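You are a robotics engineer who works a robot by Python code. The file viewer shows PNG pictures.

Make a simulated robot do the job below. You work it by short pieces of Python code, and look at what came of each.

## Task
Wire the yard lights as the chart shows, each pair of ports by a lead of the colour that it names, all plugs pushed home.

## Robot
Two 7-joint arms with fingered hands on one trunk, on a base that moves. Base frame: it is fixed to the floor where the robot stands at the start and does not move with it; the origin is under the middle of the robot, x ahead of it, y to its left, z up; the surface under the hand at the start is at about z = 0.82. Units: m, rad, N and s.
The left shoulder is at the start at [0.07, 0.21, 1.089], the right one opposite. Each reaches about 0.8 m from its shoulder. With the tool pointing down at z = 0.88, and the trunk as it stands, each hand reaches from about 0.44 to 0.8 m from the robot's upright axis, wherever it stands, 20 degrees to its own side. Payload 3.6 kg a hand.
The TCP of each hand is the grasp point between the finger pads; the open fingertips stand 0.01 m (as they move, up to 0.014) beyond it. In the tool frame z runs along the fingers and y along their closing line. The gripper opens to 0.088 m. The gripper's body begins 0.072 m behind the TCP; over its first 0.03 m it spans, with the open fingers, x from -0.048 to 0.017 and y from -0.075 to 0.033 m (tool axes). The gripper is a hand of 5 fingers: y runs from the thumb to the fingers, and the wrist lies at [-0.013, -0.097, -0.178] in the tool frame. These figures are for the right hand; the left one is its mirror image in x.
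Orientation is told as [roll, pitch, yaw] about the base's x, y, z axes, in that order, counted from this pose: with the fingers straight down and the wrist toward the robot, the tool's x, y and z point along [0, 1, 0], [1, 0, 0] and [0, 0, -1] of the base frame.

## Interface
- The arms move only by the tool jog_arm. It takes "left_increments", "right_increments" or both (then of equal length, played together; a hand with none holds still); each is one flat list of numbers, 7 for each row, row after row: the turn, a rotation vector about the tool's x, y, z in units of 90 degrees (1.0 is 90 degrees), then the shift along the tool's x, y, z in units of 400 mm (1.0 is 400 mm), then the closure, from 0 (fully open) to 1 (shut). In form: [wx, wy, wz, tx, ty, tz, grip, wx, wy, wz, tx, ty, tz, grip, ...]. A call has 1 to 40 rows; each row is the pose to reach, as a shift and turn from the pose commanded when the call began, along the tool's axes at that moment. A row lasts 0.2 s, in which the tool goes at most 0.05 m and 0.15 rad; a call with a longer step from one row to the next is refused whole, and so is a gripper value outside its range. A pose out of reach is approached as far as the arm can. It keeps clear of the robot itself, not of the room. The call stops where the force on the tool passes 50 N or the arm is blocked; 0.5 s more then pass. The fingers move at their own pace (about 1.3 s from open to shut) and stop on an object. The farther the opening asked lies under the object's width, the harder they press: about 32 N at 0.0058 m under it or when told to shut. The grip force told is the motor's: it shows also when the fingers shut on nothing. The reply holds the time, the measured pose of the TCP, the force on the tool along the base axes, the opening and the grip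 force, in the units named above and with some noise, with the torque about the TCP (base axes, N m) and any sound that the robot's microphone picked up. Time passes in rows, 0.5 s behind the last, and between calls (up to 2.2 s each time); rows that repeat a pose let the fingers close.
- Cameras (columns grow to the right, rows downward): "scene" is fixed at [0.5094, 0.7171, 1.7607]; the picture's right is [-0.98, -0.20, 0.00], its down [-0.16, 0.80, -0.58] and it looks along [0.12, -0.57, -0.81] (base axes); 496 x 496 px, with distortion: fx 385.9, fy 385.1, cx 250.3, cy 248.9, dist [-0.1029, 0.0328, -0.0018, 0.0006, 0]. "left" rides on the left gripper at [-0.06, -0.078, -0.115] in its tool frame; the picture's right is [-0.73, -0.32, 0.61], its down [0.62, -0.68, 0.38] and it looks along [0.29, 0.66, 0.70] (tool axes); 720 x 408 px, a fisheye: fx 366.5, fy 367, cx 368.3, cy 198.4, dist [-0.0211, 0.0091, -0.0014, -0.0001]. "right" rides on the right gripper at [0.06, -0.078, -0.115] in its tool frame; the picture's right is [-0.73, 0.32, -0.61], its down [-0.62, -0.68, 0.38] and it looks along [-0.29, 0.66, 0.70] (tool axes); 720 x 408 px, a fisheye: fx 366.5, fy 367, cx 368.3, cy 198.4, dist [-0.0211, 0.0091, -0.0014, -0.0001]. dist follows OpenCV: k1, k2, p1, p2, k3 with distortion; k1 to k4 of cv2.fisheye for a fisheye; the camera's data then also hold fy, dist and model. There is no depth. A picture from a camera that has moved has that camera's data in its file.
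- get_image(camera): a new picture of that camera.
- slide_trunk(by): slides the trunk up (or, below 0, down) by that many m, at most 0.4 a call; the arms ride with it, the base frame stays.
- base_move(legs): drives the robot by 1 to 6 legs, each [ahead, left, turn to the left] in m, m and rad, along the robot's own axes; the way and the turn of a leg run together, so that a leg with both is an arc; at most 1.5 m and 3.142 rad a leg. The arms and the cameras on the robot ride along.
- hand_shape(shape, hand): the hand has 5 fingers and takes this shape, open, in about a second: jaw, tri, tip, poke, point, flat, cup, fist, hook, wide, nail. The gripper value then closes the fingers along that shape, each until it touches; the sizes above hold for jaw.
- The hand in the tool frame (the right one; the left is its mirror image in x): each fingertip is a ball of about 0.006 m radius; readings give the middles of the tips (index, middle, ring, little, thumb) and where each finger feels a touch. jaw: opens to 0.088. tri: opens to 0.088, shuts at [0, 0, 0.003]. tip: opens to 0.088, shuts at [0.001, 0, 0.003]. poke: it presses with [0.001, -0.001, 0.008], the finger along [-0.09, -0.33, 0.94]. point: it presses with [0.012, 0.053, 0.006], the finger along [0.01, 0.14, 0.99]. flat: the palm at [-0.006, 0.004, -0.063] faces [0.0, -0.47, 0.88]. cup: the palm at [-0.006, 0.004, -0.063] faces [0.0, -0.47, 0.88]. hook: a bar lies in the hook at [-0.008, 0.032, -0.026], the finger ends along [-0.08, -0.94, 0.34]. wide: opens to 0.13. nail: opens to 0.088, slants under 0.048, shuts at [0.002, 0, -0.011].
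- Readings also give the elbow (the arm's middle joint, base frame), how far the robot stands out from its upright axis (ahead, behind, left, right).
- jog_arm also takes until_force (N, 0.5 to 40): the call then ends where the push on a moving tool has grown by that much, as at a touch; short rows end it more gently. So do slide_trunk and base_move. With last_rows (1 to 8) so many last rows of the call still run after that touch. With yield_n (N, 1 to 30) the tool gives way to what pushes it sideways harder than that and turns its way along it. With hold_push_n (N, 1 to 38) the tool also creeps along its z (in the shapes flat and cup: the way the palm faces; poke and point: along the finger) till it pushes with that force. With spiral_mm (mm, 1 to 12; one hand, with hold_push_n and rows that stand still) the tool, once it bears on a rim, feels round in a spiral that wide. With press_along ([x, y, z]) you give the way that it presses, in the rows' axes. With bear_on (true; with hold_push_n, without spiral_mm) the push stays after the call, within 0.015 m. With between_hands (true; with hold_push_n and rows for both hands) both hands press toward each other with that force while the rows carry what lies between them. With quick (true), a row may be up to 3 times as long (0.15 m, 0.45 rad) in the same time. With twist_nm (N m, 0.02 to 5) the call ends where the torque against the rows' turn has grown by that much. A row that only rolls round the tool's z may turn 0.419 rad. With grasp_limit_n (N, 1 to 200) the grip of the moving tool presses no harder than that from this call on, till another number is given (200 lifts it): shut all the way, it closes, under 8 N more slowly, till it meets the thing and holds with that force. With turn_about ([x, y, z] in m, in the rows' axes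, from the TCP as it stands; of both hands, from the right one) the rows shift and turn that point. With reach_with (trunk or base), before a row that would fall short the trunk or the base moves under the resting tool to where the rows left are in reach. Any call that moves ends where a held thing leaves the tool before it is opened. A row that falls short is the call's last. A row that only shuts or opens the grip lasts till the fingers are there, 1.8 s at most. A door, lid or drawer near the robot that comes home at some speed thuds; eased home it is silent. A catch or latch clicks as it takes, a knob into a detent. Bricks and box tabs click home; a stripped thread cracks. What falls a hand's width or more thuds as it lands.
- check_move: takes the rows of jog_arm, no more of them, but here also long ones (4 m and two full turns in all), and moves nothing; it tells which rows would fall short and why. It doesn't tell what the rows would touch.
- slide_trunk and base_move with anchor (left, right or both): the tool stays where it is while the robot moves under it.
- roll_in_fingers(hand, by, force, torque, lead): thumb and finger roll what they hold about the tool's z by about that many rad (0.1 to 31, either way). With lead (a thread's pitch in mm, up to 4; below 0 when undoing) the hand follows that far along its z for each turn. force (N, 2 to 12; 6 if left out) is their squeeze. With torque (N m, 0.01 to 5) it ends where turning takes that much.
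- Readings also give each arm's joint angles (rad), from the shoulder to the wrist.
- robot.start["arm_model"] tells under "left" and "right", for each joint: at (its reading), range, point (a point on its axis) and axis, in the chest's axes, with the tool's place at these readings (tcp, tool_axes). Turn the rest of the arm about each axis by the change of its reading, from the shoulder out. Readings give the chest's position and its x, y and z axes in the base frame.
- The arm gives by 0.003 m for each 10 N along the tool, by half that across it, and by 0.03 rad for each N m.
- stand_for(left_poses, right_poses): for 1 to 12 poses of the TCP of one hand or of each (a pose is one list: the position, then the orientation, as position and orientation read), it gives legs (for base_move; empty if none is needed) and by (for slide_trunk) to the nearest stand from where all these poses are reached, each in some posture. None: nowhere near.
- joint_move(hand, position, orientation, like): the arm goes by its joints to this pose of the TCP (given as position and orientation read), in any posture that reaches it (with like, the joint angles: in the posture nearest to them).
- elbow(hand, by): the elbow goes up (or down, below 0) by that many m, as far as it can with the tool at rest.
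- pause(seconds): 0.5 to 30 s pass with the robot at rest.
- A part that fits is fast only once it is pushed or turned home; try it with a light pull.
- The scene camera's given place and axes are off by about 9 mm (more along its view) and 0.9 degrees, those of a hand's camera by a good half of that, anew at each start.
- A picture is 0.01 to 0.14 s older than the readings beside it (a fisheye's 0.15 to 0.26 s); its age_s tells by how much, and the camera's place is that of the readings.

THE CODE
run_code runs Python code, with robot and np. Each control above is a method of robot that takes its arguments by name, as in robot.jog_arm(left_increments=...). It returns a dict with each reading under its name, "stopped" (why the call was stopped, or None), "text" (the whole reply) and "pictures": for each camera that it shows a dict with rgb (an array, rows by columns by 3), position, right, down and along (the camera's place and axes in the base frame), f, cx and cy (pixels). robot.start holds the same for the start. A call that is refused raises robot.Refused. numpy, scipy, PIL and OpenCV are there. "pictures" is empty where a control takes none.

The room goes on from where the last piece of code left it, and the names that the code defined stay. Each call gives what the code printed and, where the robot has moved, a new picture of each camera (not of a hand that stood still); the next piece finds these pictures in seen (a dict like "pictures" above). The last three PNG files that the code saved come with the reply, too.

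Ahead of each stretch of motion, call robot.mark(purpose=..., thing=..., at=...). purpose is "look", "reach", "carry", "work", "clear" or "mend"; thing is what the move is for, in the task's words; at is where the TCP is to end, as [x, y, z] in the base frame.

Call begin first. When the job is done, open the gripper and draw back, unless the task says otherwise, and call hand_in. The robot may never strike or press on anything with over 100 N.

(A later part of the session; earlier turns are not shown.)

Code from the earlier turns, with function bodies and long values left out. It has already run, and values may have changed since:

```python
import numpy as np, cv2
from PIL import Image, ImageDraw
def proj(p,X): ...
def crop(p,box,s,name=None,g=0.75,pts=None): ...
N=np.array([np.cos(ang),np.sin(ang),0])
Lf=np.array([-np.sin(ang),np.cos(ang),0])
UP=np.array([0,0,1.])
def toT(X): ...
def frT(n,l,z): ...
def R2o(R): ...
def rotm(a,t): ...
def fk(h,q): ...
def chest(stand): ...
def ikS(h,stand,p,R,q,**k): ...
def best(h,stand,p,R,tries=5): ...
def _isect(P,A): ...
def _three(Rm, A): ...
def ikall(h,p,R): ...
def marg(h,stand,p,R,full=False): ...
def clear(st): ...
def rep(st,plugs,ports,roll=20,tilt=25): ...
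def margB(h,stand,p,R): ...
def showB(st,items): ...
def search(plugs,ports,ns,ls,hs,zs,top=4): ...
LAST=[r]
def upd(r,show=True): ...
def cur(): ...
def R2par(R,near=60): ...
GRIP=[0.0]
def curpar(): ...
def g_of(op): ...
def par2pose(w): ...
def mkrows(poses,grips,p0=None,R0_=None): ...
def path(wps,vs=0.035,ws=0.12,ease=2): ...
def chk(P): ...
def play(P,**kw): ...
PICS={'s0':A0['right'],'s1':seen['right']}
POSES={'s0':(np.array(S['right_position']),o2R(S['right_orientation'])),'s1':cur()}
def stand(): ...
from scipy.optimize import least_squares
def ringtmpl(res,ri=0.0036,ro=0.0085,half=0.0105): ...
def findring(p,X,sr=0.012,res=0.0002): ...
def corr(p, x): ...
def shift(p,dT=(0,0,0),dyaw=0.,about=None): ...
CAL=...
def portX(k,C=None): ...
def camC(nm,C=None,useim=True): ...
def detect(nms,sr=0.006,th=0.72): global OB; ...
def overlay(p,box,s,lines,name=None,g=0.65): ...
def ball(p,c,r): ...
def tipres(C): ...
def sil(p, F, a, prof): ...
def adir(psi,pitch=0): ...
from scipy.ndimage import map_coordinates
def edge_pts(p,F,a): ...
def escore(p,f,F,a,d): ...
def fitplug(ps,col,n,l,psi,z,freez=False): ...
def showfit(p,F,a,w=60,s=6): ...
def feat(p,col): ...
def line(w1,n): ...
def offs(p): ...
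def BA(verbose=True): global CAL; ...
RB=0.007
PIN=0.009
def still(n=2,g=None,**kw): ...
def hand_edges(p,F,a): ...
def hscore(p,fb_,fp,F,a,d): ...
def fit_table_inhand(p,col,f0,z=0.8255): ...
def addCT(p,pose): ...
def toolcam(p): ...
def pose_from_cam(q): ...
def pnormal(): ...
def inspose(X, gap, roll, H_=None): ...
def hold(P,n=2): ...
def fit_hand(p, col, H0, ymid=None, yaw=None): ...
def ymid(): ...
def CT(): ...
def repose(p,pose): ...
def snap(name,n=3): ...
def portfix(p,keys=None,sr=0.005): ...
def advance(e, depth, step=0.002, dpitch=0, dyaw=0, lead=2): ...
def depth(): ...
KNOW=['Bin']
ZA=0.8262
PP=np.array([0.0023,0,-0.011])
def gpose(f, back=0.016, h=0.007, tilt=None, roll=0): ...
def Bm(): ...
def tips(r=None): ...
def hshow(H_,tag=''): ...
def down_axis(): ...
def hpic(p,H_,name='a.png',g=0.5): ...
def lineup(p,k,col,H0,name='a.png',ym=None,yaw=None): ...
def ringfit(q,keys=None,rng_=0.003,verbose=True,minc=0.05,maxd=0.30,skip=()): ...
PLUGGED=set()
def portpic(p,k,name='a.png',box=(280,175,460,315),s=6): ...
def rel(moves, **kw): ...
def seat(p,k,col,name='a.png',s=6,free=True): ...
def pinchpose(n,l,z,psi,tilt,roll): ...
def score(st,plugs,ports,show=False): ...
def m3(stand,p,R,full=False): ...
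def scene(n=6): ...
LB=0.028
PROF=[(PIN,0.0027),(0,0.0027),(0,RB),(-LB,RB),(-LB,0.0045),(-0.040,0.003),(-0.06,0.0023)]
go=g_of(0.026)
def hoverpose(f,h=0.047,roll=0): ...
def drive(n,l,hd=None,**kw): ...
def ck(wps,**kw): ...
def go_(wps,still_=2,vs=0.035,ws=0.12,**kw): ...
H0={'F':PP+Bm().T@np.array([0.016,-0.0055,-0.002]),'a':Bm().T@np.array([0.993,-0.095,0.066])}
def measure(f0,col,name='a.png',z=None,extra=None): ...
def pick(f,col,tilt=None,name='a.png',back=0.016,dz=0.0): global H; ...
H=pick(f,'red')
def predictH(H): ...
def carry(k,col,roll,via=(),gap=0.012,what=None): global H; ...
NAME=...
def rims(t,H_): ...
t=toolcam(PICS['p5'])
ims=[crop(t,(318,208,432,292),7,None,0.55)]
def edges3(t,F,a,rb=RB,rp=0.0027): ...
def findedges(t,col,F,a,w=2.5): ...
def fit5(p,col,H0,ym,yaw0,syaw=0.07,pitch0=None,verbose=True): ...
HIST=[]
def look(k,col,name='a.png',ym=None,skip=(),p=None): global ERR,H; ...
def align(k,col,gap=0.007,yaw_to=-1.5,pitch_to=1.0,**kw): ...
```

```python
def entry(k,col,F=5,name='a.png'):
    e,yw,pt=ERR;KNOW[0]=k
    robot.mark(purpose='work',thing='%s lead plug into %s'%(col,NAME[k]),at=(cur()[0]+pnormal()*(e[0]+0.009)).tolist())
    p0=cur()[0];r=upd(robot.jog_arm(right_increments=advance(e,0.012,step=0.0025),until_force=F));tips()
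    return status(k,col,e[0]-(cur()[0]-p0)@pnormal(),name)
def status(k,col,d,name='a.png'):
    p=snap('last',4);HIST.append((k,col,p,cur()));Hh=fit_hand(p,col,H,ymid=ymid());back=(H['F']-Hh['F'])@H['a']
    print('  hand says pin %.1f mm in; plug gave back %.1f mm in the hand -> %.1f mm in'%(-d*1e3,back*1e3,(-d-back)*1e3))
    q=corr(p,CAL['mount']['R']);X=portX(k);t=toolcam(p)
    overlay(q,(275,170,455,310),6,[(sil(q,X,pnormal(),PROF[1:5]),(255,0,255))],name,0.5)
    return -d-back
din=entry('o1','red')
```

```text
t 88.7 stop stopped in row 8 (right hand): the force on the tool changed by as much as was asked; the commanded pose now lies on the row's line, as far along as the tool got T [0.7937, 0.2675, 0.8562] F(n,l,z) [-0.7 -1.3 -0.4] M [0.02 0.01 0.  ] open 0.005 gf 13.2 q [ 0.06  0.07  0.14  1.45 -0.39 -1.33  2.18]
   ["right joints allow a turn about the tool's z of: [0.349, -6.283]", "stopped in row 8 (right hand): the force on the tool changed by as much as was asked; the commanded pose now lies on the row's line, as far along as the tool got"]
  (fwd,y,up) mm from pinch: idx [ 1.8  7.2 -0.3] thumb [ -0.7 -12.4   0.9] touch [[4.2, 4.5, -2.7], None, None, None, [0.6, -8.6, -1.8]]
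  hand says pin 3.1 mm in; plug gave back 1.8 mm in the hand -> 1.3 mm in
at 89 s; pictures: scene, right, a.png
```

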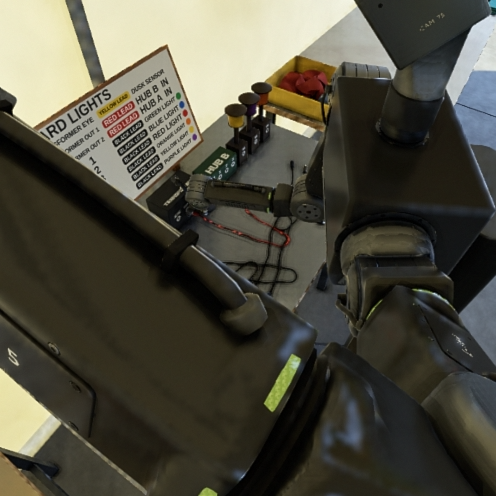

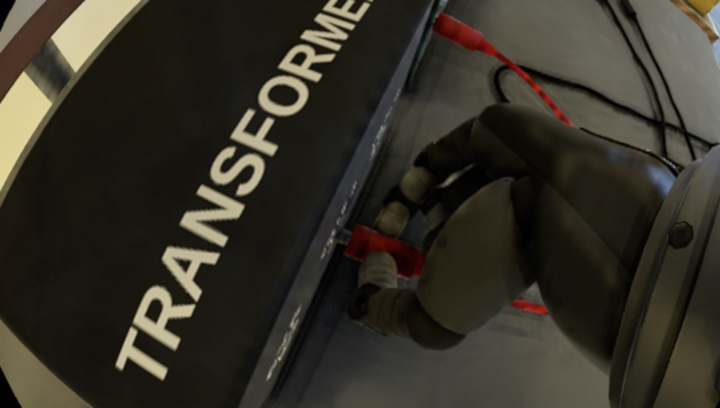

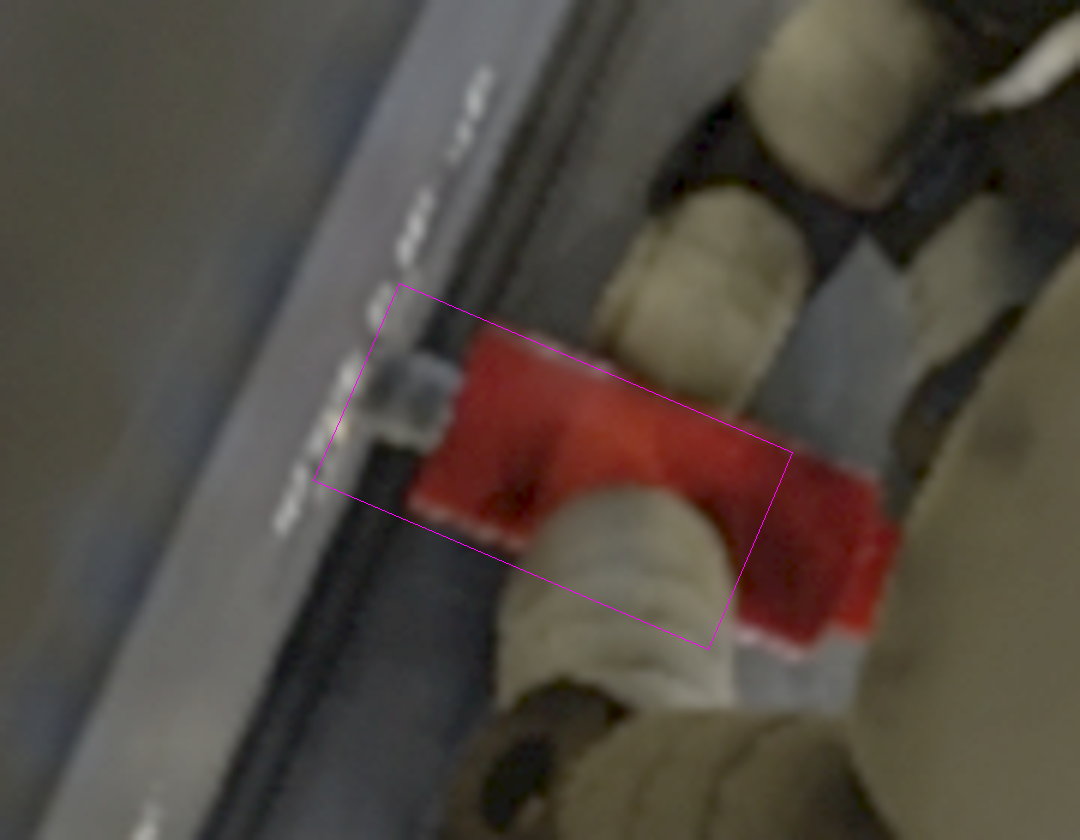

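```python
p0=cur()[0]
r=rel([(0.002*i,0.001*min(1,i/3),0,1.0) for i in range(1,9)],until_force=14);tips()
status('o1','red',-0.0045-(cur()[0]-p0)@pnormal())
```

```text
t 90.7 stop None T [0.804, 0.2696, 0.8565] F(n,l,z) [-10.3  -2.5  -1.4] M [ 0.03 -0.11 -0.04] open 0.0056 gf 13.4 q [ 0.11  0.08  0.15  1.39 -0.38 -1.32  2.18]
   ["right joints allow a turn about the tool's z of: [2.618, -6.283]"]
  (fwd,y,up) mm from pinch: idx [ 1.3  8.7 -0.6] thumb [ -1.5 -12.    0.3] touch [[2.5, 4.3, -3.1], None, None, None, [0.2, -8.2, -2.8]]
  hand says pin 14.7 mm in; plug gave back 3.5 mm in the hand -> 11.3 mm in
at 91 s; pictures: scene, right, a.png
```

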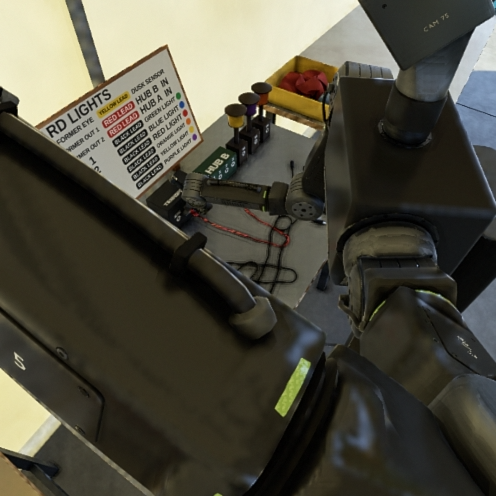

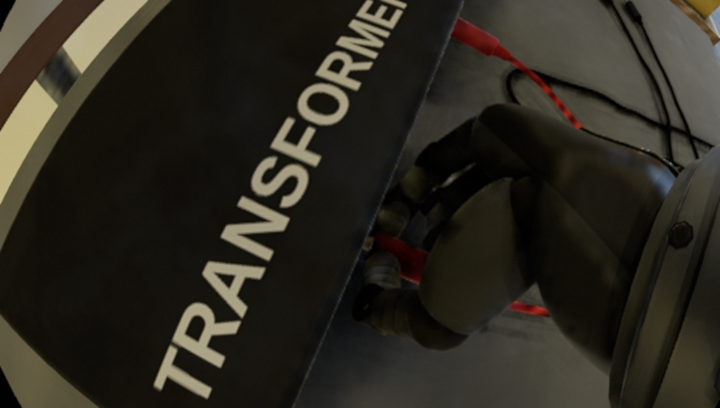

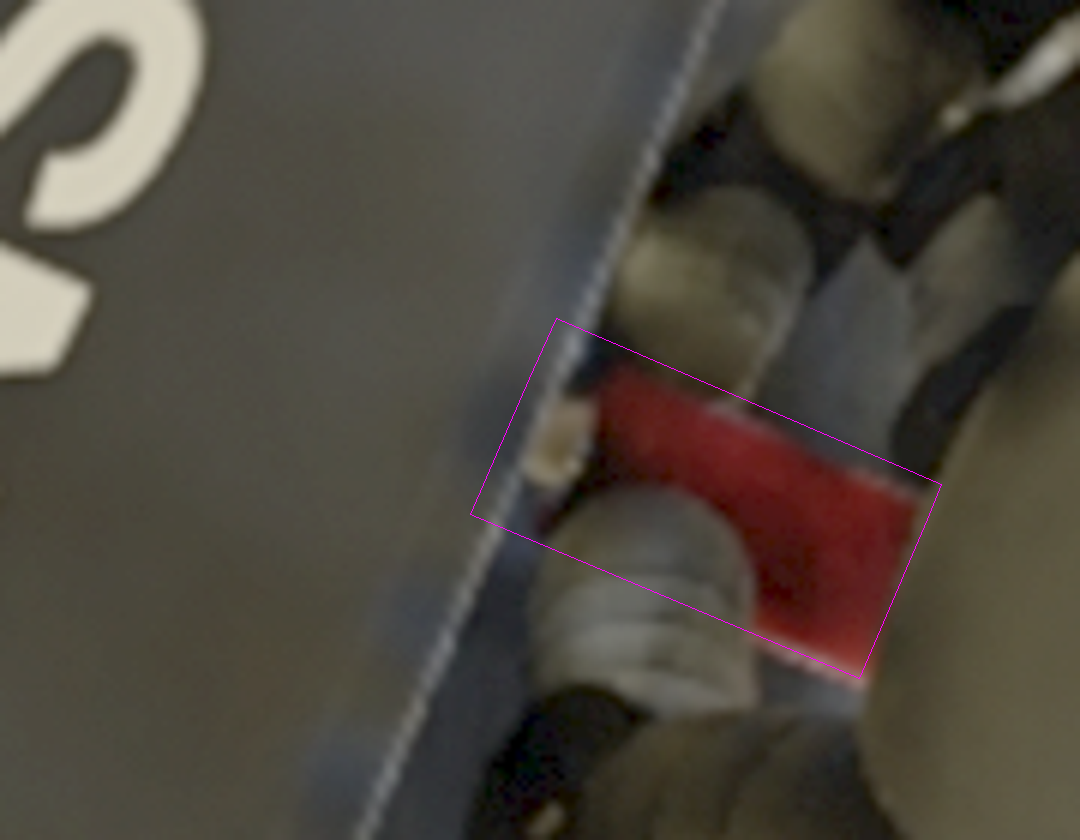

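```python
g22=g_of(0.023)
def behind(k,col,pic=True,tgt=0.0395,lower=0.0028,name='a.png'):
    p0,R0_=cur();nn=pnormal();X=portX(k);Fn=max(0,-np.array(LAST[0]['right_wrist_force'])@nn);un=Fn*0.00055
    d=tgt-(X-(p0+R0_@PP))@nn+un
    upv=R0_@Bm()[2];upv-=nn*(upv@nn);upv/=np.linalg.norm(upv)
    P=[(-un,0,1.0)] if un>0.002 else []
    P+=[(-un,0,g22),(-un-(d-un)*0.35,0.4,g22),(-un-(d-un)*0.8,0.9,g22),(-d,1,g22)]+([(-d,1,g22)]*2 if pic else [])
    r=upd(robot.jog_arm(right_increments=mkrows([(p0+a*nn-b*lower*upv,R0_) for a,b,g in P],[g for a,b,g in P])));GRIP[0]=g22
    if pic: return seat(snap('last',4),k,col,name)
def home(k,col,dn=0.0,name='b.png',F=20,dl=0,dz=0):
    r=rel([(dn,dl,dz,1.0)]*2,grasp_limit_n=11);tips()
    r=rel([(0.0025*i,0,0,1.0) for i in range(1,9)],until_force=F);tips()
    return 'snap' in r['text'] or 'click' in r['text']
x,d=behind('o1','red')
```

```text
t 93.2 stop None T [0.7744, 0.2718, 0.8535] F(n,l,z) [ 0.6 -1.   1.2] M [0.02 0.02 0.01] open 0.0235 gf 0.0 q [ 0.01  0.04  0.14  1.51 -0.41 -1.33  2.19]
   ["right joints allow a turn about the tool's z of: [0.349, -1.92]"]
  ringfit shift (n,l,z) mm [ 0.5 -0.3  0.2] {'eye': 0.93, 'o2': 0.94}
  seat o1 gap 4.4 mm, off 0.6 mm, angle -1.9 deg, score 0.41
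  pinch - port (n,l,z) mm [-38.5  -0.2  -1.8]
at 93 s; pictures: scene, right, a.png
```

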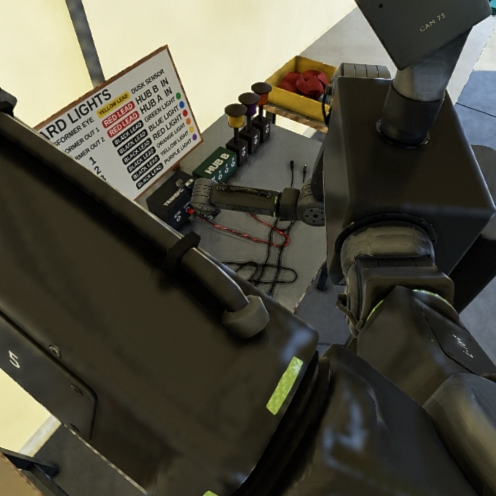

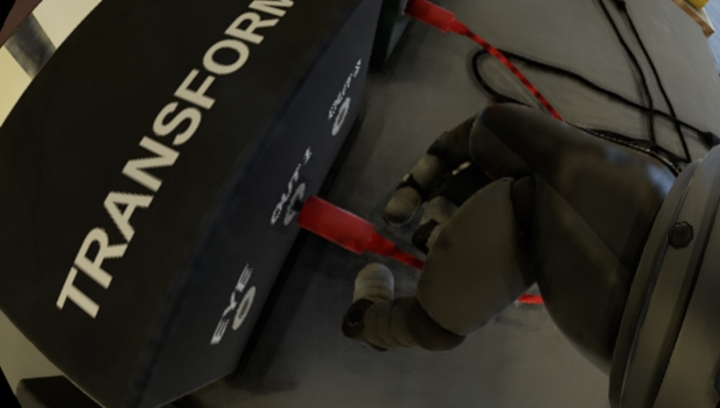

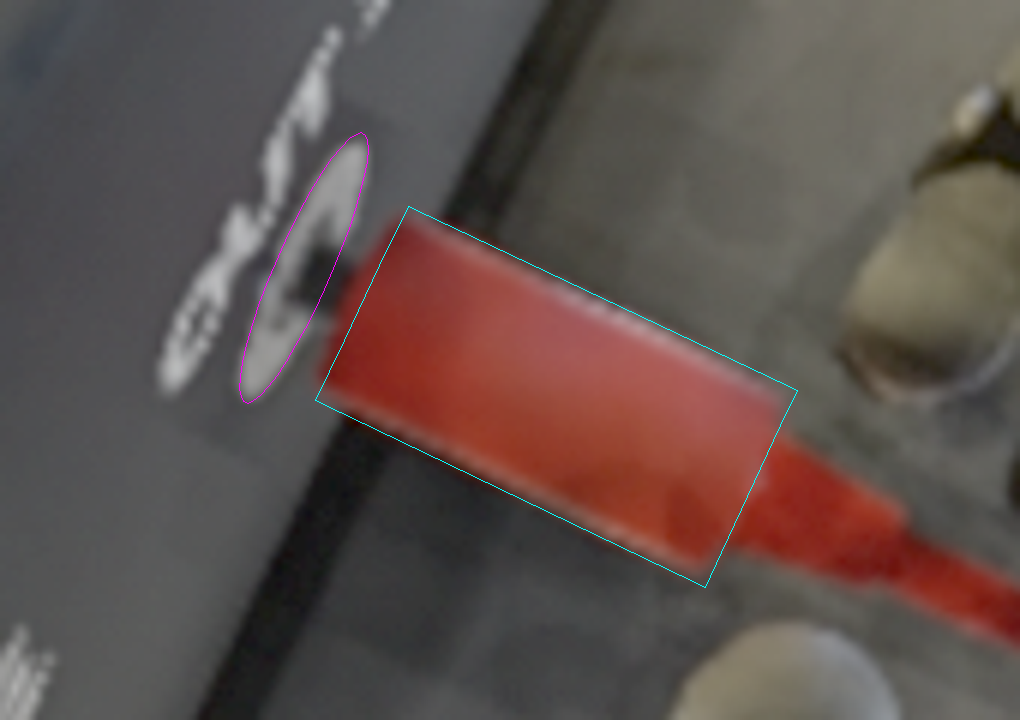

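```python
ok=home('o1','red',dl=-0.001);print(ok)
x,d=seat(snap('last',4),'o1','red')
```

```text
t 95.0 stop None T [0.7757, 0.2707, 0.8532] F(n,l,z) [-0.7 -0.4 -0.5] M [-0.02  0.   -0.01] open 0.0024 gf 4.6 q [ 0.01  0.04  0.14  1.5  -0.41 -1.33  2.19]
   ["right joints allow a turn about the tool's z of: [0.349, -1.92]"]
  (fwd,y,up) mm from pinch: idx [ 1.   5.2 -0.8] thumb [-0.3 -9.9  1.3] touch [[2.2, 1.3, -1.2], None, None, None, [1.1, -5.7, -0.5]]
t 97.1 stop stopped in row 8 (right hand): the force on the tool changed by as much as was asked; the commanded pose now lies on the row's line, as far along as the tool got T [0.7796, 0.2689, 0.8526] F(n,l,z) [-9.1 -0.9  0.9] M [ 0.   -0.09 -0.05] open 0.0022 gf 11.0 q [ 0.03  0.04  0.15  1.48 -0.41 -1.32  2.18]
   ["right joints allow a turn about the tool's z of: [0.349, -1.92]", 'heard: snap', "stopped in row 8 (right hand): the force on the tool changed by as much as was asked; the commanded pose now lies on the row's line, as far along as the tool got"]
  (fwd,y,up) mm from pinch: idx [ 2.2  4.9 -0.1] thumb [-0.3 -9.9  1.3] touch [[4.8, 0.2, -2.1], None, None, None, [3.0, -6.0, -1.7]]
True
  ringfit shift (n,l,z) mm [-0.2  0.6  1.3] {'eye': 0.94, 'o2': 0.95}
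  seat o1 gap 0.2 mm, off 0.3 mm, angle -0.5 deg, score 0.33
  pinch - port (n,l,z) mm [-34.   -2.2  -1.5]
at 97 s; pictures: scene, right, a.png
```

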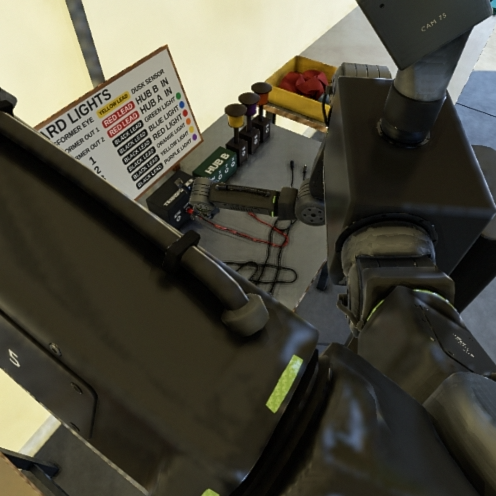

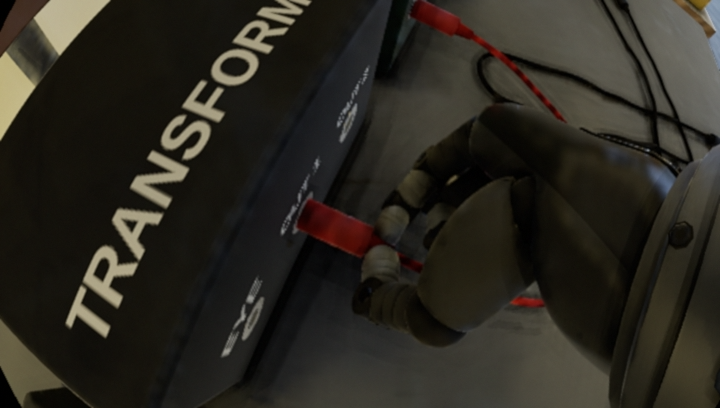

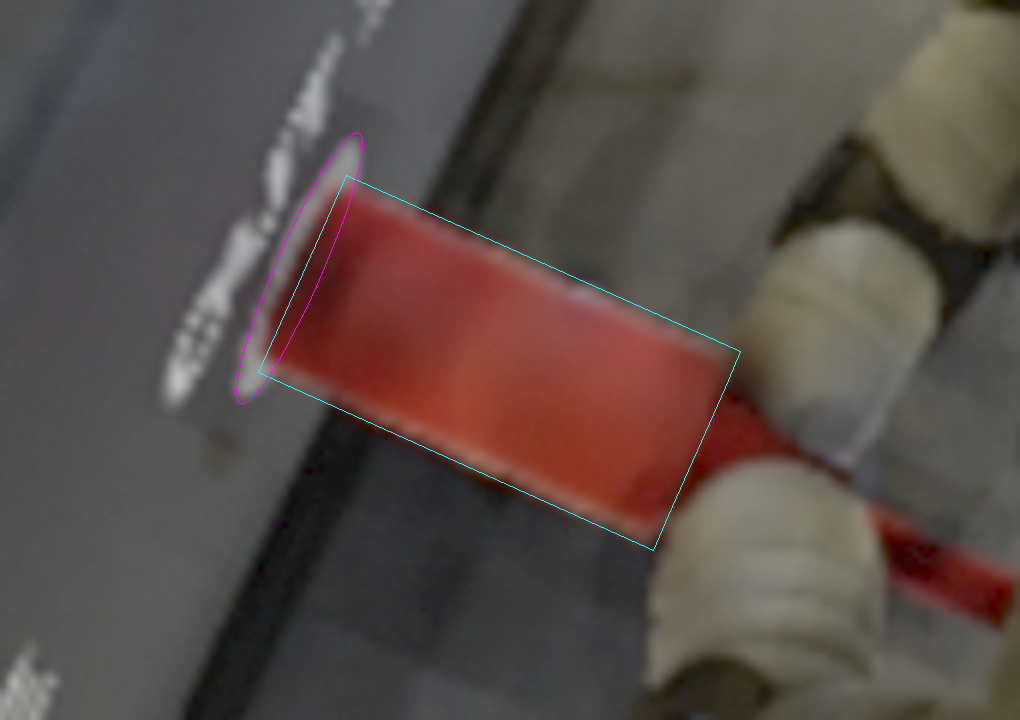

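```python
def release(k,col):
    Fn=max(0,-np.array(LAST[0]['right_wrist_force'])@pnormal());un=Fn*0.00055
    r=rel([(-un,0,0,1.0),(-un-0.003,0,0,1.0),(-un-0.004,0,0,1.0),(-un-0.004,0,0,1.0)]);tips()
    x,d=seat(snap('last',3),k,col,'c.png')
    if x[0]>1.6: raise RuntimeError('not home')
    PLUGGED.add(k)
    robot.mark(purpose='clear',thing='%s lead plug in %s'%(col,NAME[k]),at=(cur()[0]+0.03*UP-0.02*N).tolist())
    r=rel([(0,0,0,go),(-0.003,0,0.012,go),(-0.012,0,0.028,go)])
def reach(f,what,via=(),roll=0,h=0.047,**kw):
    robot.mark(purpose='reach',thing=what,at=frT(*gpose(f)[:3]).tolist())
    go_([np.r_[v,go] for v in via]+[hoverpose(f,roll=roll,h=h)],**kw)
release('o1','red')
fK=(0.662,-0.148,-65)
reach(fK,'first plug of a black lead',via=[(0.70,0.12,0.895,-20,30,10),(0.64,-0.04,0.885,-52,30,0)])
f=measure(fK,'black')
```

```text
t 98.1 stop None T [0.7746, 0.2701, 0.8559] F(n,l,z) [ 5.8  0.2 -0.3] M [0.03 0.06 0.02] open 0.0003 gf 10.8 q [ 0.01  0.04  0.15  1.52 -0.41 -1.33  2.18]
   ["right joints allow a turn about the tool's z of: [0.349, -1.92]"]
  (fwd,y,up) mm from pinch: idx [ 1.9  3.3 -0.2] thumb [  0.1 -11.    1.2] touch [[3.9, 0.9, -2.2], None, None, None, [4.2, -5.3, -1.5]]
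  ringfit shift (n,l,z) mm [ 2.1 -0.1 -2.1] {'eye': 0.95, 'o2': 0.96}
  seat o1 gap 0.3 mm, off 0.2 mm, angle -2.1 deg, score 0.35
  pinch - port (n,l,z) mm [-36.7  -1.7  -1.7]
t 100.7 stop None T [0.7611, 0.2702, 0.8839] F(n,l,z) [-1.4  0.2  0.2] M [-0.   -0.02 -0.01] open 0.0263 gf 0.1 q [-0.04 -0.02  0.18  1.66 -0.44 -1.41  2.11]
   ["right joints allow a turn about the tool's z of: [0.0, -6.283]"]
t 104.1 stop None T [0.6498, -0.0997, 0.8542] F(n,l,z) [ 0.  -0.4 -0.5] M [ 0.   -0.03 -0.05] open 0.0263 gf 0.1 q [ 0.22  0.09  1.19  1.19 -1.   -1.33  2.4 ]
   ["right joints allow a turn about the tool's z of: [2.443, -6.283]"]
plug [0.6645, -0.1414, -60.1163, 0.8262] score 0.47
at 104 s; pictures: scene, right, c.png, a.png
```

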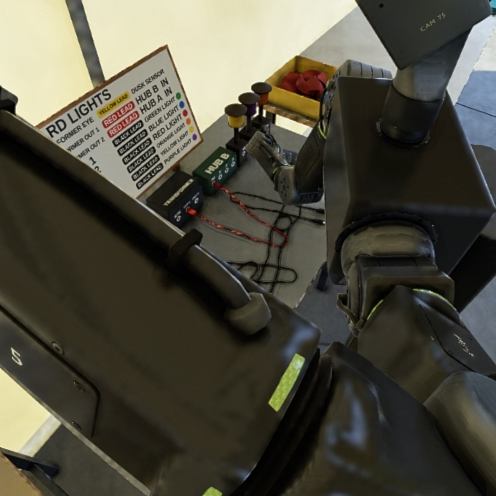

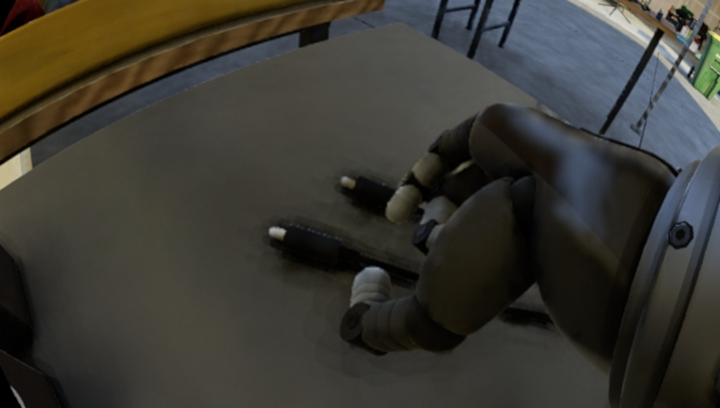

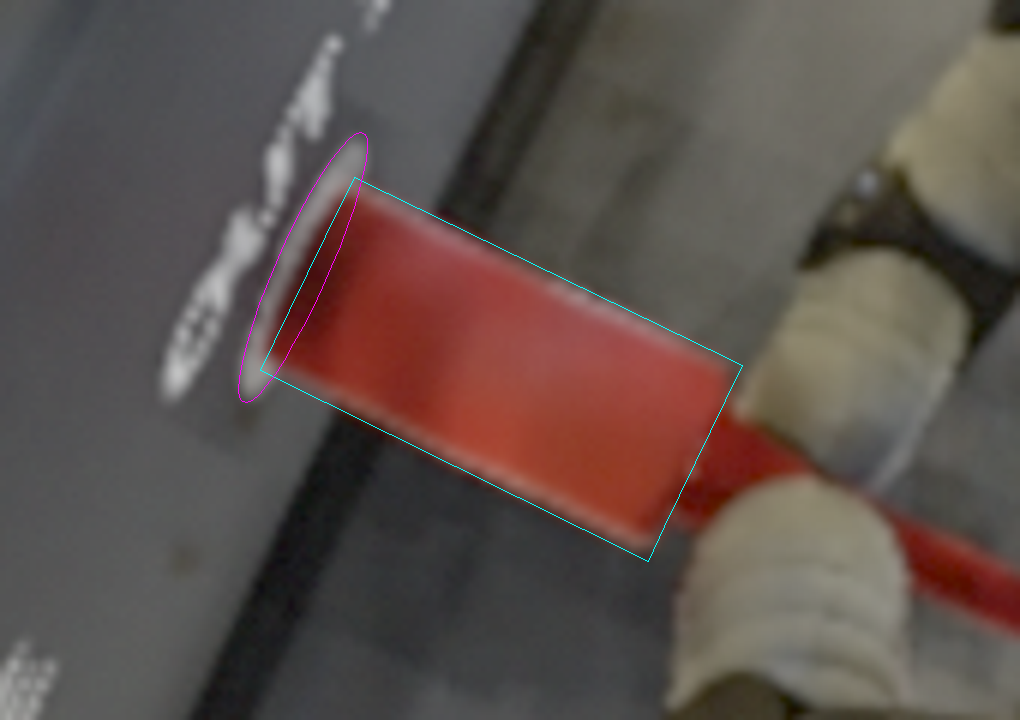

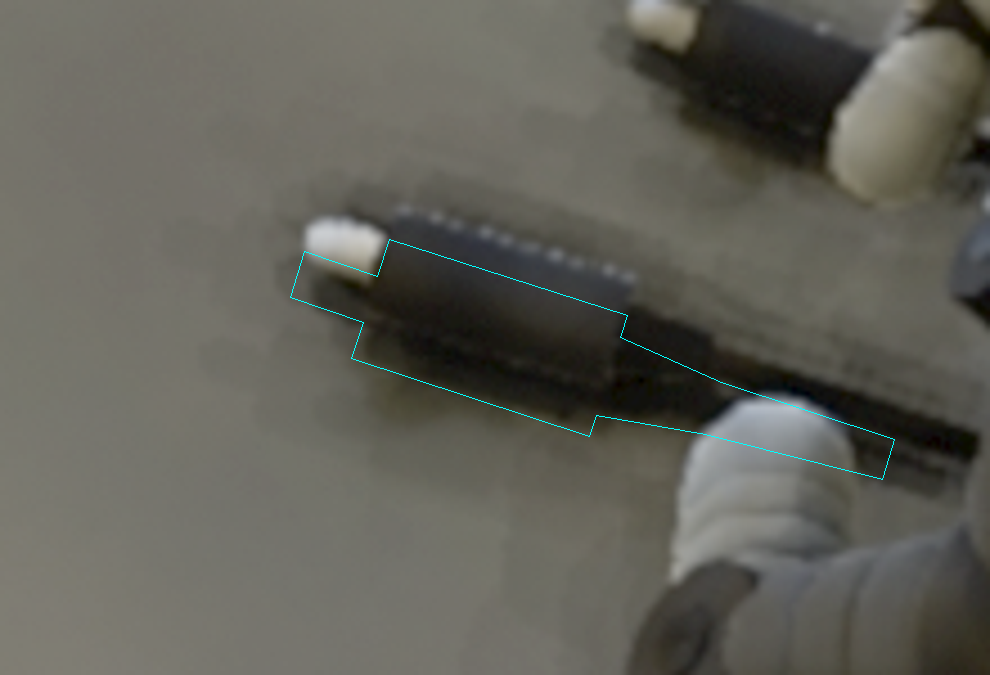

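```python
p=snap('k1',16);a=p['rgb'].astype(float)
def avgf(n):
    ps=[robot.get_image(camera='right')['pictures']['right']['rgb'].astype(float) for i in range(n)];return np.mean(ps,0),ps
af,ps_=avgf(16);print('noise',np.std([x[240:250,300:320] for x in ps_],0).mean(),af[243,310],af[262,305],af[290,290],af[226,312])
box=(255,205,385,285)
def g2im(g,lo,hi):
    g=np.clip((g-lo)/(hi-lo),0,1)*255;return np.repeat(g[...,None],3,2).astype(np.uint8)
ch=(af[...,2]-af[...,0])/(af.sum(2)/3+6)
ims=[crop(np.clip(af*4,0,255).astype(np.uint8),box,6,None,0.8),crop(g2im(ch,-0.3,0.3),box,6,None,1),crop(g2im(np.log(af.mean(2)+2),1.5,4.5),box,6,None,1),crop(g2im(af[...,2]-af[...,0],-14,8),box,6,None,1)]
Image.fromarray(np.vstack([np.hstack(ims[:2]),np.hstack(ims[2:])])).save('a.png')
```

```text
noise 0.9424340314825649 [11.75  11.     9.812] [5.312 4.625 2.75 ] [58.    57.438 48.938] [37.562 36.062 30.188]
at 104 s; pictures: a.png
```

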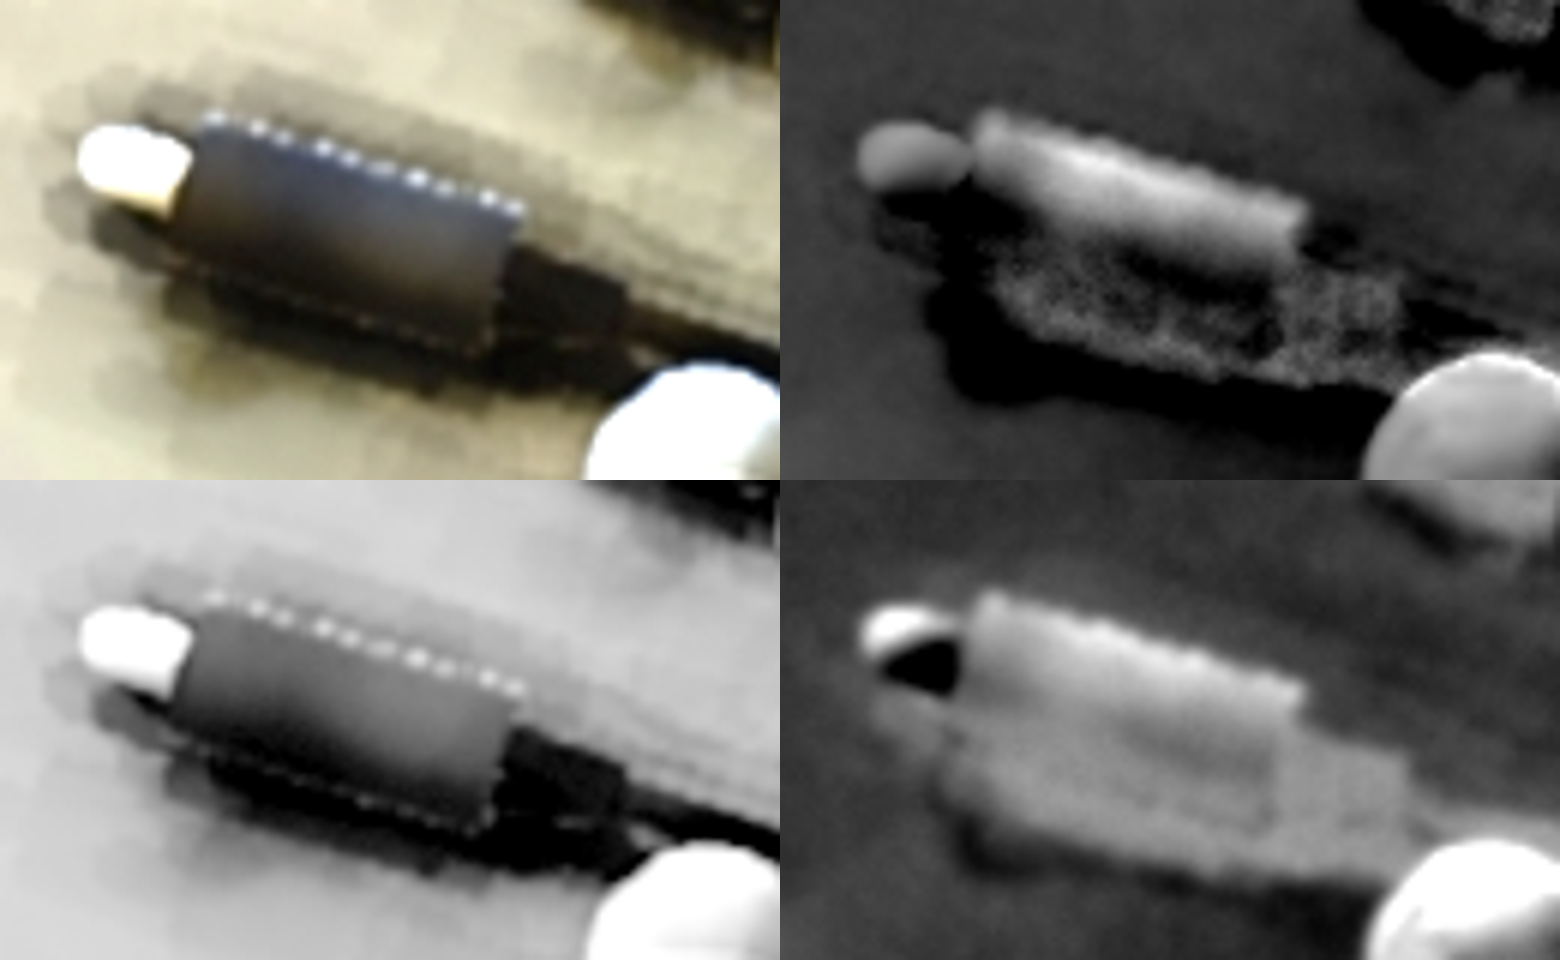

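```python
def snap(name,n=4):
    ps=[robot.get_image(camera='right')['pictures']['right'] for i in range(n)]
    p=dict(ps[-1]);p['rgb']=np.mean([x['rgb'].astype(np.float32) for x in ps],0);POSES[name]=cur();PICS[name]=repose(p,POSES[name]);return PICS[name]
def gam(im,g=0.7): return (255*(np.clip(im,0,255)/255.)**g).astype(np.uint8)
def feat(p,col):
    a=p['rgb'].astype(float)
    if col=='red': return (a[...,0]-a[...,1])/100
    if col=='yellow': return (a[...,0]-a[...,2])/100
    return -np.log(a.mean(2)+4)*0.5
_escore=escore
def bscore(p,f,F,a,d,low=False,inhand=False):
    C=np.array(p['position']);v=C-F;v/=np.linalg.norm(v);b=np.cross(a,v);b/=np.linalg.norm(b)
    if proj(p,F+0.005*b)[0,1]>proj(p,F)[0,1]: b=-b
    c=np.cross(a,b);c=c if c@v>0 else -c;al=a@v;P=[];Nn=[];Sg=[]
    for s in np.linspace(-0.026,-0.002,14): P.append(F+a*s+b*0.0066);Nn.append(b);Sg.append(1)
    if low:
        for s in np.linspace(-0.007,-0.001,4): P.append(F+a*s-b*0.0066);Nn.append(-b);Sg.append(1)
    for s in np.linspace(0.003,0.0065,3):
        for sg in (1,-1): P.append(F+a*s+sg*b*0.0027);Nn.append(sg*b);Sg.append(-0.7)
    for u in (-0.3,0.3): P.append(F+a*PIN+b*u*0.0027);Nn.append(a);Sg.append(-0.7)
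    for u in (-0.2,0,0.2): P.append(F+b*u*RB+c*(0.0025 if al>0 else RB));Nn.append(a);Sg.append(1)
    for u in (0.6,0.8): P.append(F+RB*(b*u+c*np.sqrt(1-u*u)*(-1 if al>0 else 1)));Nn.append(a);Sg.append(1)
    P,Nn,Sg=np.array(P),np.array(Nn),np.array(Sg);s=0
    for dd in (d*0.5,d):
        dd=np.where(Sg<0,min(dd,0.002),dd)[:,None]
        e=map_coordinates(f,proj(p,P-dd*Nn).T[::-1],order=1,mode='nearest')-map_coordinates(f,proj(p,P+dd*Nn).T[::-1],order=1,mode='nearest')
        s+=np.mean(np.tanh(2.5*e*np.sign(Sg))*np.abs(Sg))
    return s/2
COL=['red']
def escore(p,f,F,a,d): return bscore(p,f,F,a,d) if COL[0]=='black' else _escore(p,f,F,a,d)
_hscore=hscore
def hscore(p,fb_,fp,F,a,d): return bscore(p,fb_,F,a,d,low=LIFTED[0]) if COL[0]=='black' else _hscore(p,fb_,fp,F,a,d)
LIFTED=[False]
def measure(f0,col,name='a.png',z=None,R=0.012):
    z=ZA if z is None else z;COL[0]=col
    p=snap('last',8);q=corr(p,CAL['mount']['R'])
    ft=feat(q,col);best=max(((escore(q,ft,frT(f0[0]+dn,f0[1]+dl,z),adir(f0[2]+dp),0.003),dn,dl,dp) for dn in np.arange(-R,R+1e-4,0.002) for dl in np.arange(-R,R+1e-4,0.002) for dp in (-14,-7,0,7,14)))
    f,s=fitplug([q],col,f0[0]+best[1],f0[1]+best[2],f0[2]+best[3],z)
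    print('plug',f.round(4).tolist(),'score %.2f'%s)
    F=frT(f[0],f[1],z);a=adir(f[2]);u,v=proj(q,F-0.015*a)[0]
    overlay(q,(u-110,v-75,u+110,v+75),4.5,[(sil(q,F,a,PROF),(0,255,255))],name,0.5)
    return f
f=measure(fK,'black')
```

```text
plug [0.6607, -0.1436, -62.019, 0.8262] score 0.65
at 104 s; pictures: a.png
```

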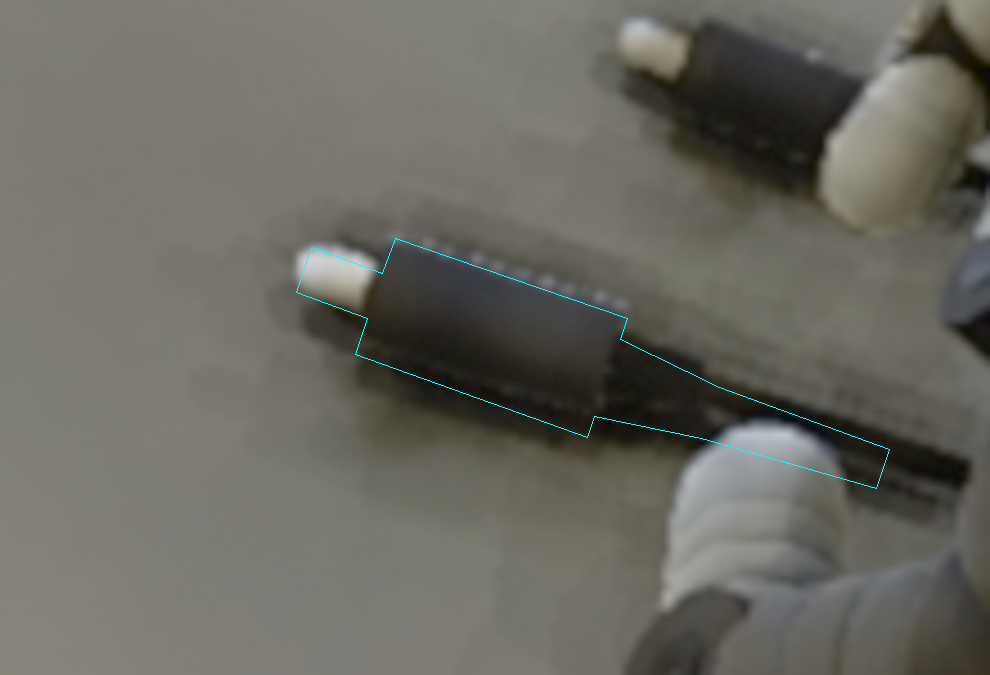

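```python
import types
_bs=open('hfit.py').read()
def bscore(p,f,F,a,d,low=False,inhand=False):
    C=np.array(p['position']);v=C-F;v/=np.linalg.norm(v);b=np.cross(a,v);b/=np.linalg.norm(b)
    if proj(p,F+0.005*b)[0,1]>proj(p,F)[0,1]: b=-b
    c=np.cross(a,b);c=c if c@v>0 else -c;al=a@v;P=[];Nn=[];Sg=[]
    for s in np.linspace(-0.026,-0.002,14): P.append(F+a*s+b*0.006);Nn.append(b);Sg.append(1)
    if low:
        for s in np.linspace(-0.007,-0.001,4): P.append(F+a*s-b*0.0062);Nn.append(-b);Sg.append(1)
    for s in np.linspace(0.003,0.0065,3):
        for sg in (1,-1): P.append(F+a*s+sg*b*0.0028);Nn.append(sg*b);Sg.append(-1)
    for u in (-0.3,0.3): P.append(F+a*PIN+b*u*0.0027);Nn.append(a);Sg.append(-0.7)
    for u in (-0.2,0,0.2): P.append(F+b*u*RB+c*(0.0025 if al>0 else RB));Nn.append(a);Sg.append(1)
    for u in (0.6,0.8): P.append(F+RB*(b*u+c*np.sqrt(1-u*u)*(-1 if al>0 else 1)));Nn.append(a);Sg.append(1)
    P,Nn,Sg=np.array(P),np.array(Nn),np.array(Sg);s=0
    for dd in (d*0.4,d*0.8):
        dd=np.where(Sg<0,min(dd,0.002),dd)[:,None]
        e=map_coordinates(f,proj(p,P-dd*Nn).T[::-1],order=1,mode='nearest')-map_coordinates(f,proj(p,P+dd*Nn).T[::-1],order=1,mode='nearest')
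        s+=np.mean(np.tanh(2.0*e*np.sign(Sg))*np.abs(Sg))
    return s/2
f=measure(f[:3],'black','b.png',R=0.004)
H=pick(f,'black')
```

```text
plug [0.66, -0.1439, -61.4151, 0.8262] score 0.63
t 105.5 stop None T [0.6548, -0.1368, 0.819] F(n,l,z) [-0.6  0.6 -0.1] M [-0.03  0.01  0.  ] open 0.0263 gf 0.1 q [ 0.23  0.23  1.26  0.9  -1.04 -1.14  2.46]
   ["right joints allow a turn about the tool's z of: [2.094, -3.665]"]
t 108.7 stop None T [0.6546, -0.1377, 0.8157] F(n,l,z) [0.5 0.2 3.6] M [ 0.02 -0.05  0.  ] open 0.0076 gf 12.6 q [ 0.23  0.24  1.26  0.87 -1.04 -1.13  2.48]
   ["right joints allow a turn about the tool's z of: [2.094, -3.665]"]
  (fwd,y,up) mm from pinch: idx [0.1 7.1 0.3] thumb [ -0.6 -12.5   0.8] touch [[0.7, 4.4, -0.4], None, None, None, [0.1, -9.1, 0.0]]
  pinch height 6.8
on table front (fwd,y,up) [15.4 -2.1 -0.2] at tips [ 0.  -2.2 -0.2] pitch -0.0 yaw 0.1 score 0.56
at 109 s; pictures: scene, right, b.png, a.png
```

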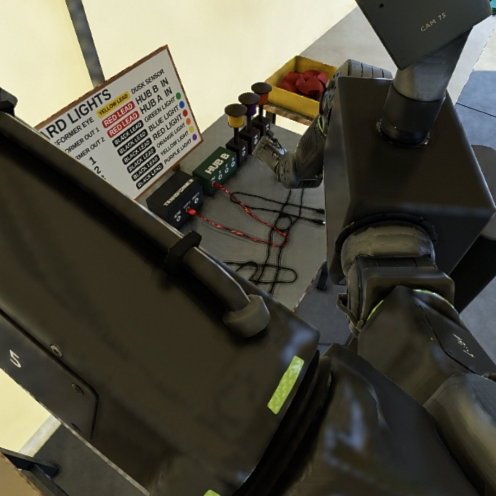

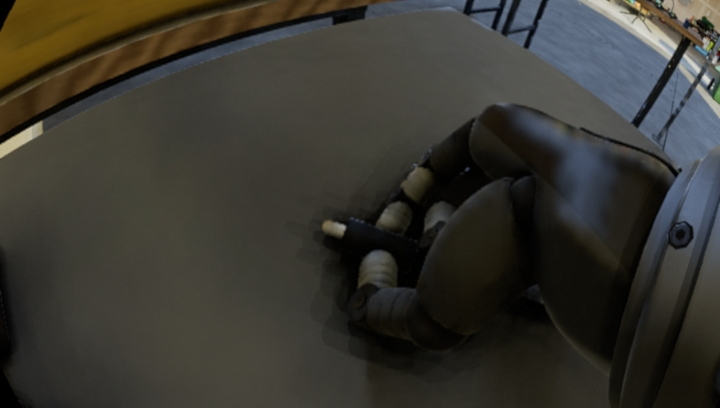

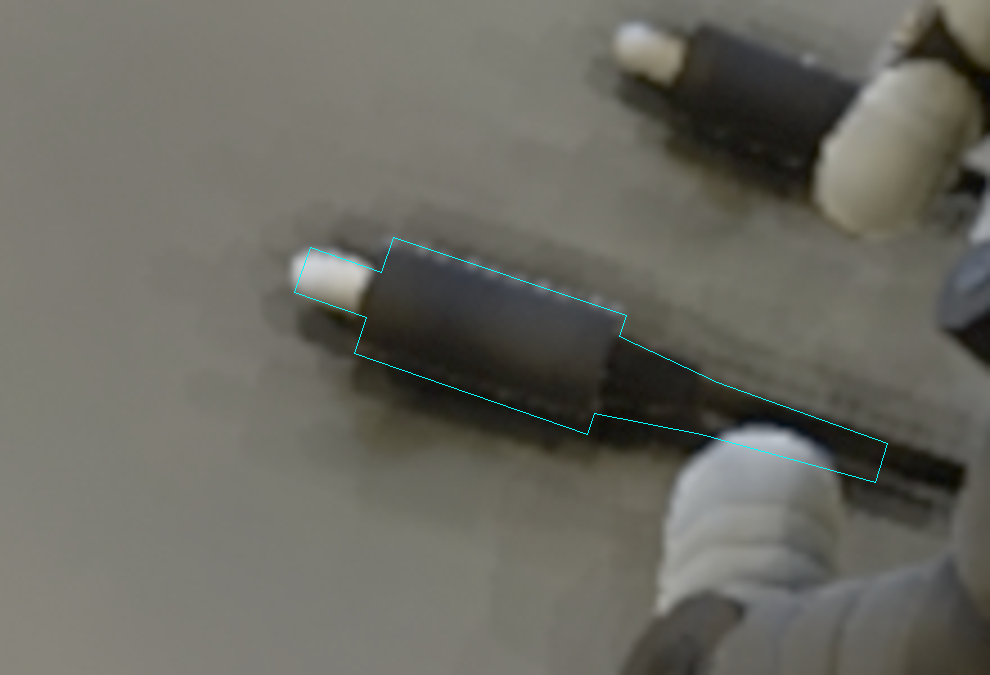

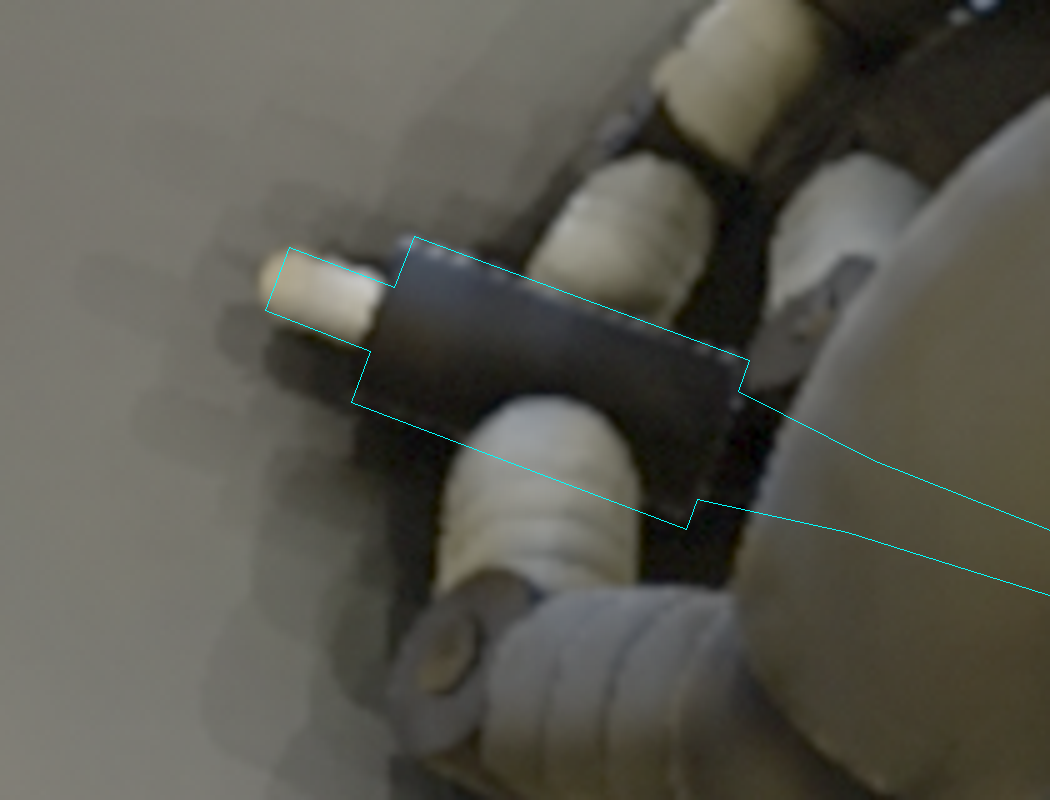

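```python
def predictH(H):
    B=Bm();F=B@(H['F']-PP);a=B@H['a'];fw=F[0];y=F[1]-a[1]/a[0]*fw
    a=np.array([1,0.5*a[1]-0.015,0.08]);a/=np.linalg.norm(a);F=np.array([0,0.5*y-0.0017,-0.0018])+a*fw
    return {'F':PP+B.T@F,'a':B.T@a}
def carry(k,col,roll,via=(),gap=0.014,lift=0.025):
    global H
    H=predictH(H);w=inspose(portX(k),gap,roll)
    robot.mark(purpose='carry',thing='%s lead plug to %s'%(col,NAME[k]),at=frT(*inspose(portX(k),-0.005,roll)[:3]).tolist())
    w1=curpar();w1[2]+=lift
    w2=w.copy();w2[0]-=0.02;w2[2]+=0.004
    go_([w1]+[np.r_[v,1.0] for v in via]+[w2,w],vs=0.028,ws=0.10);tips();LIFTED[0]=True
    return look(k,col)
carry('B1','black',26,via=[(0.70,-0.03,0.868,-32,28,10)])
crop(PICS['last'],(305,200,435,295),8,'b.png',g=0.45)
```

```text
t 112.5 stop None T [0.7724, 0.0977, 0.8565] F(n,l,z) [-0.1  0.6  0.2] M [-0.03  0.01  0.  ] open 0.0071 gf 13.1 q [-0.16  0.21  0.52  1.53  0.02 -1.15  1.83]
   ["right joints allow a turn about the tool's z of: [0.349, -3.142]"]
  (fwd,y,up) mm from pinch: idx [0.1 7.1 0.3] thumb [ -0.6 -12.5   0.8] touch [[0.4, 3.8, 0.3], None, None, None, [-0.3, -9.3, 0.9]]
  fit5 fwd 15.4 y -2.9 up 1.0 pitch -3.5(2.2) yaw -1.4(1.5) dr -0.62 dl -0.58 cost 21 edges 0.67
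  ringfit shift (n,l,z) mm [ 1.1  0.3 -0.2] {'B1': 0.96, 'B2': 0.95, 'B3': 0.96}
  port - tip (n,l,z) mm [15.  -5.1  1.1] axis yaw 4.0 pitch -8.5 hand [-0.9 25.2 26. ]
at 113 s; pictures: scene, right, a.png, b.png
```

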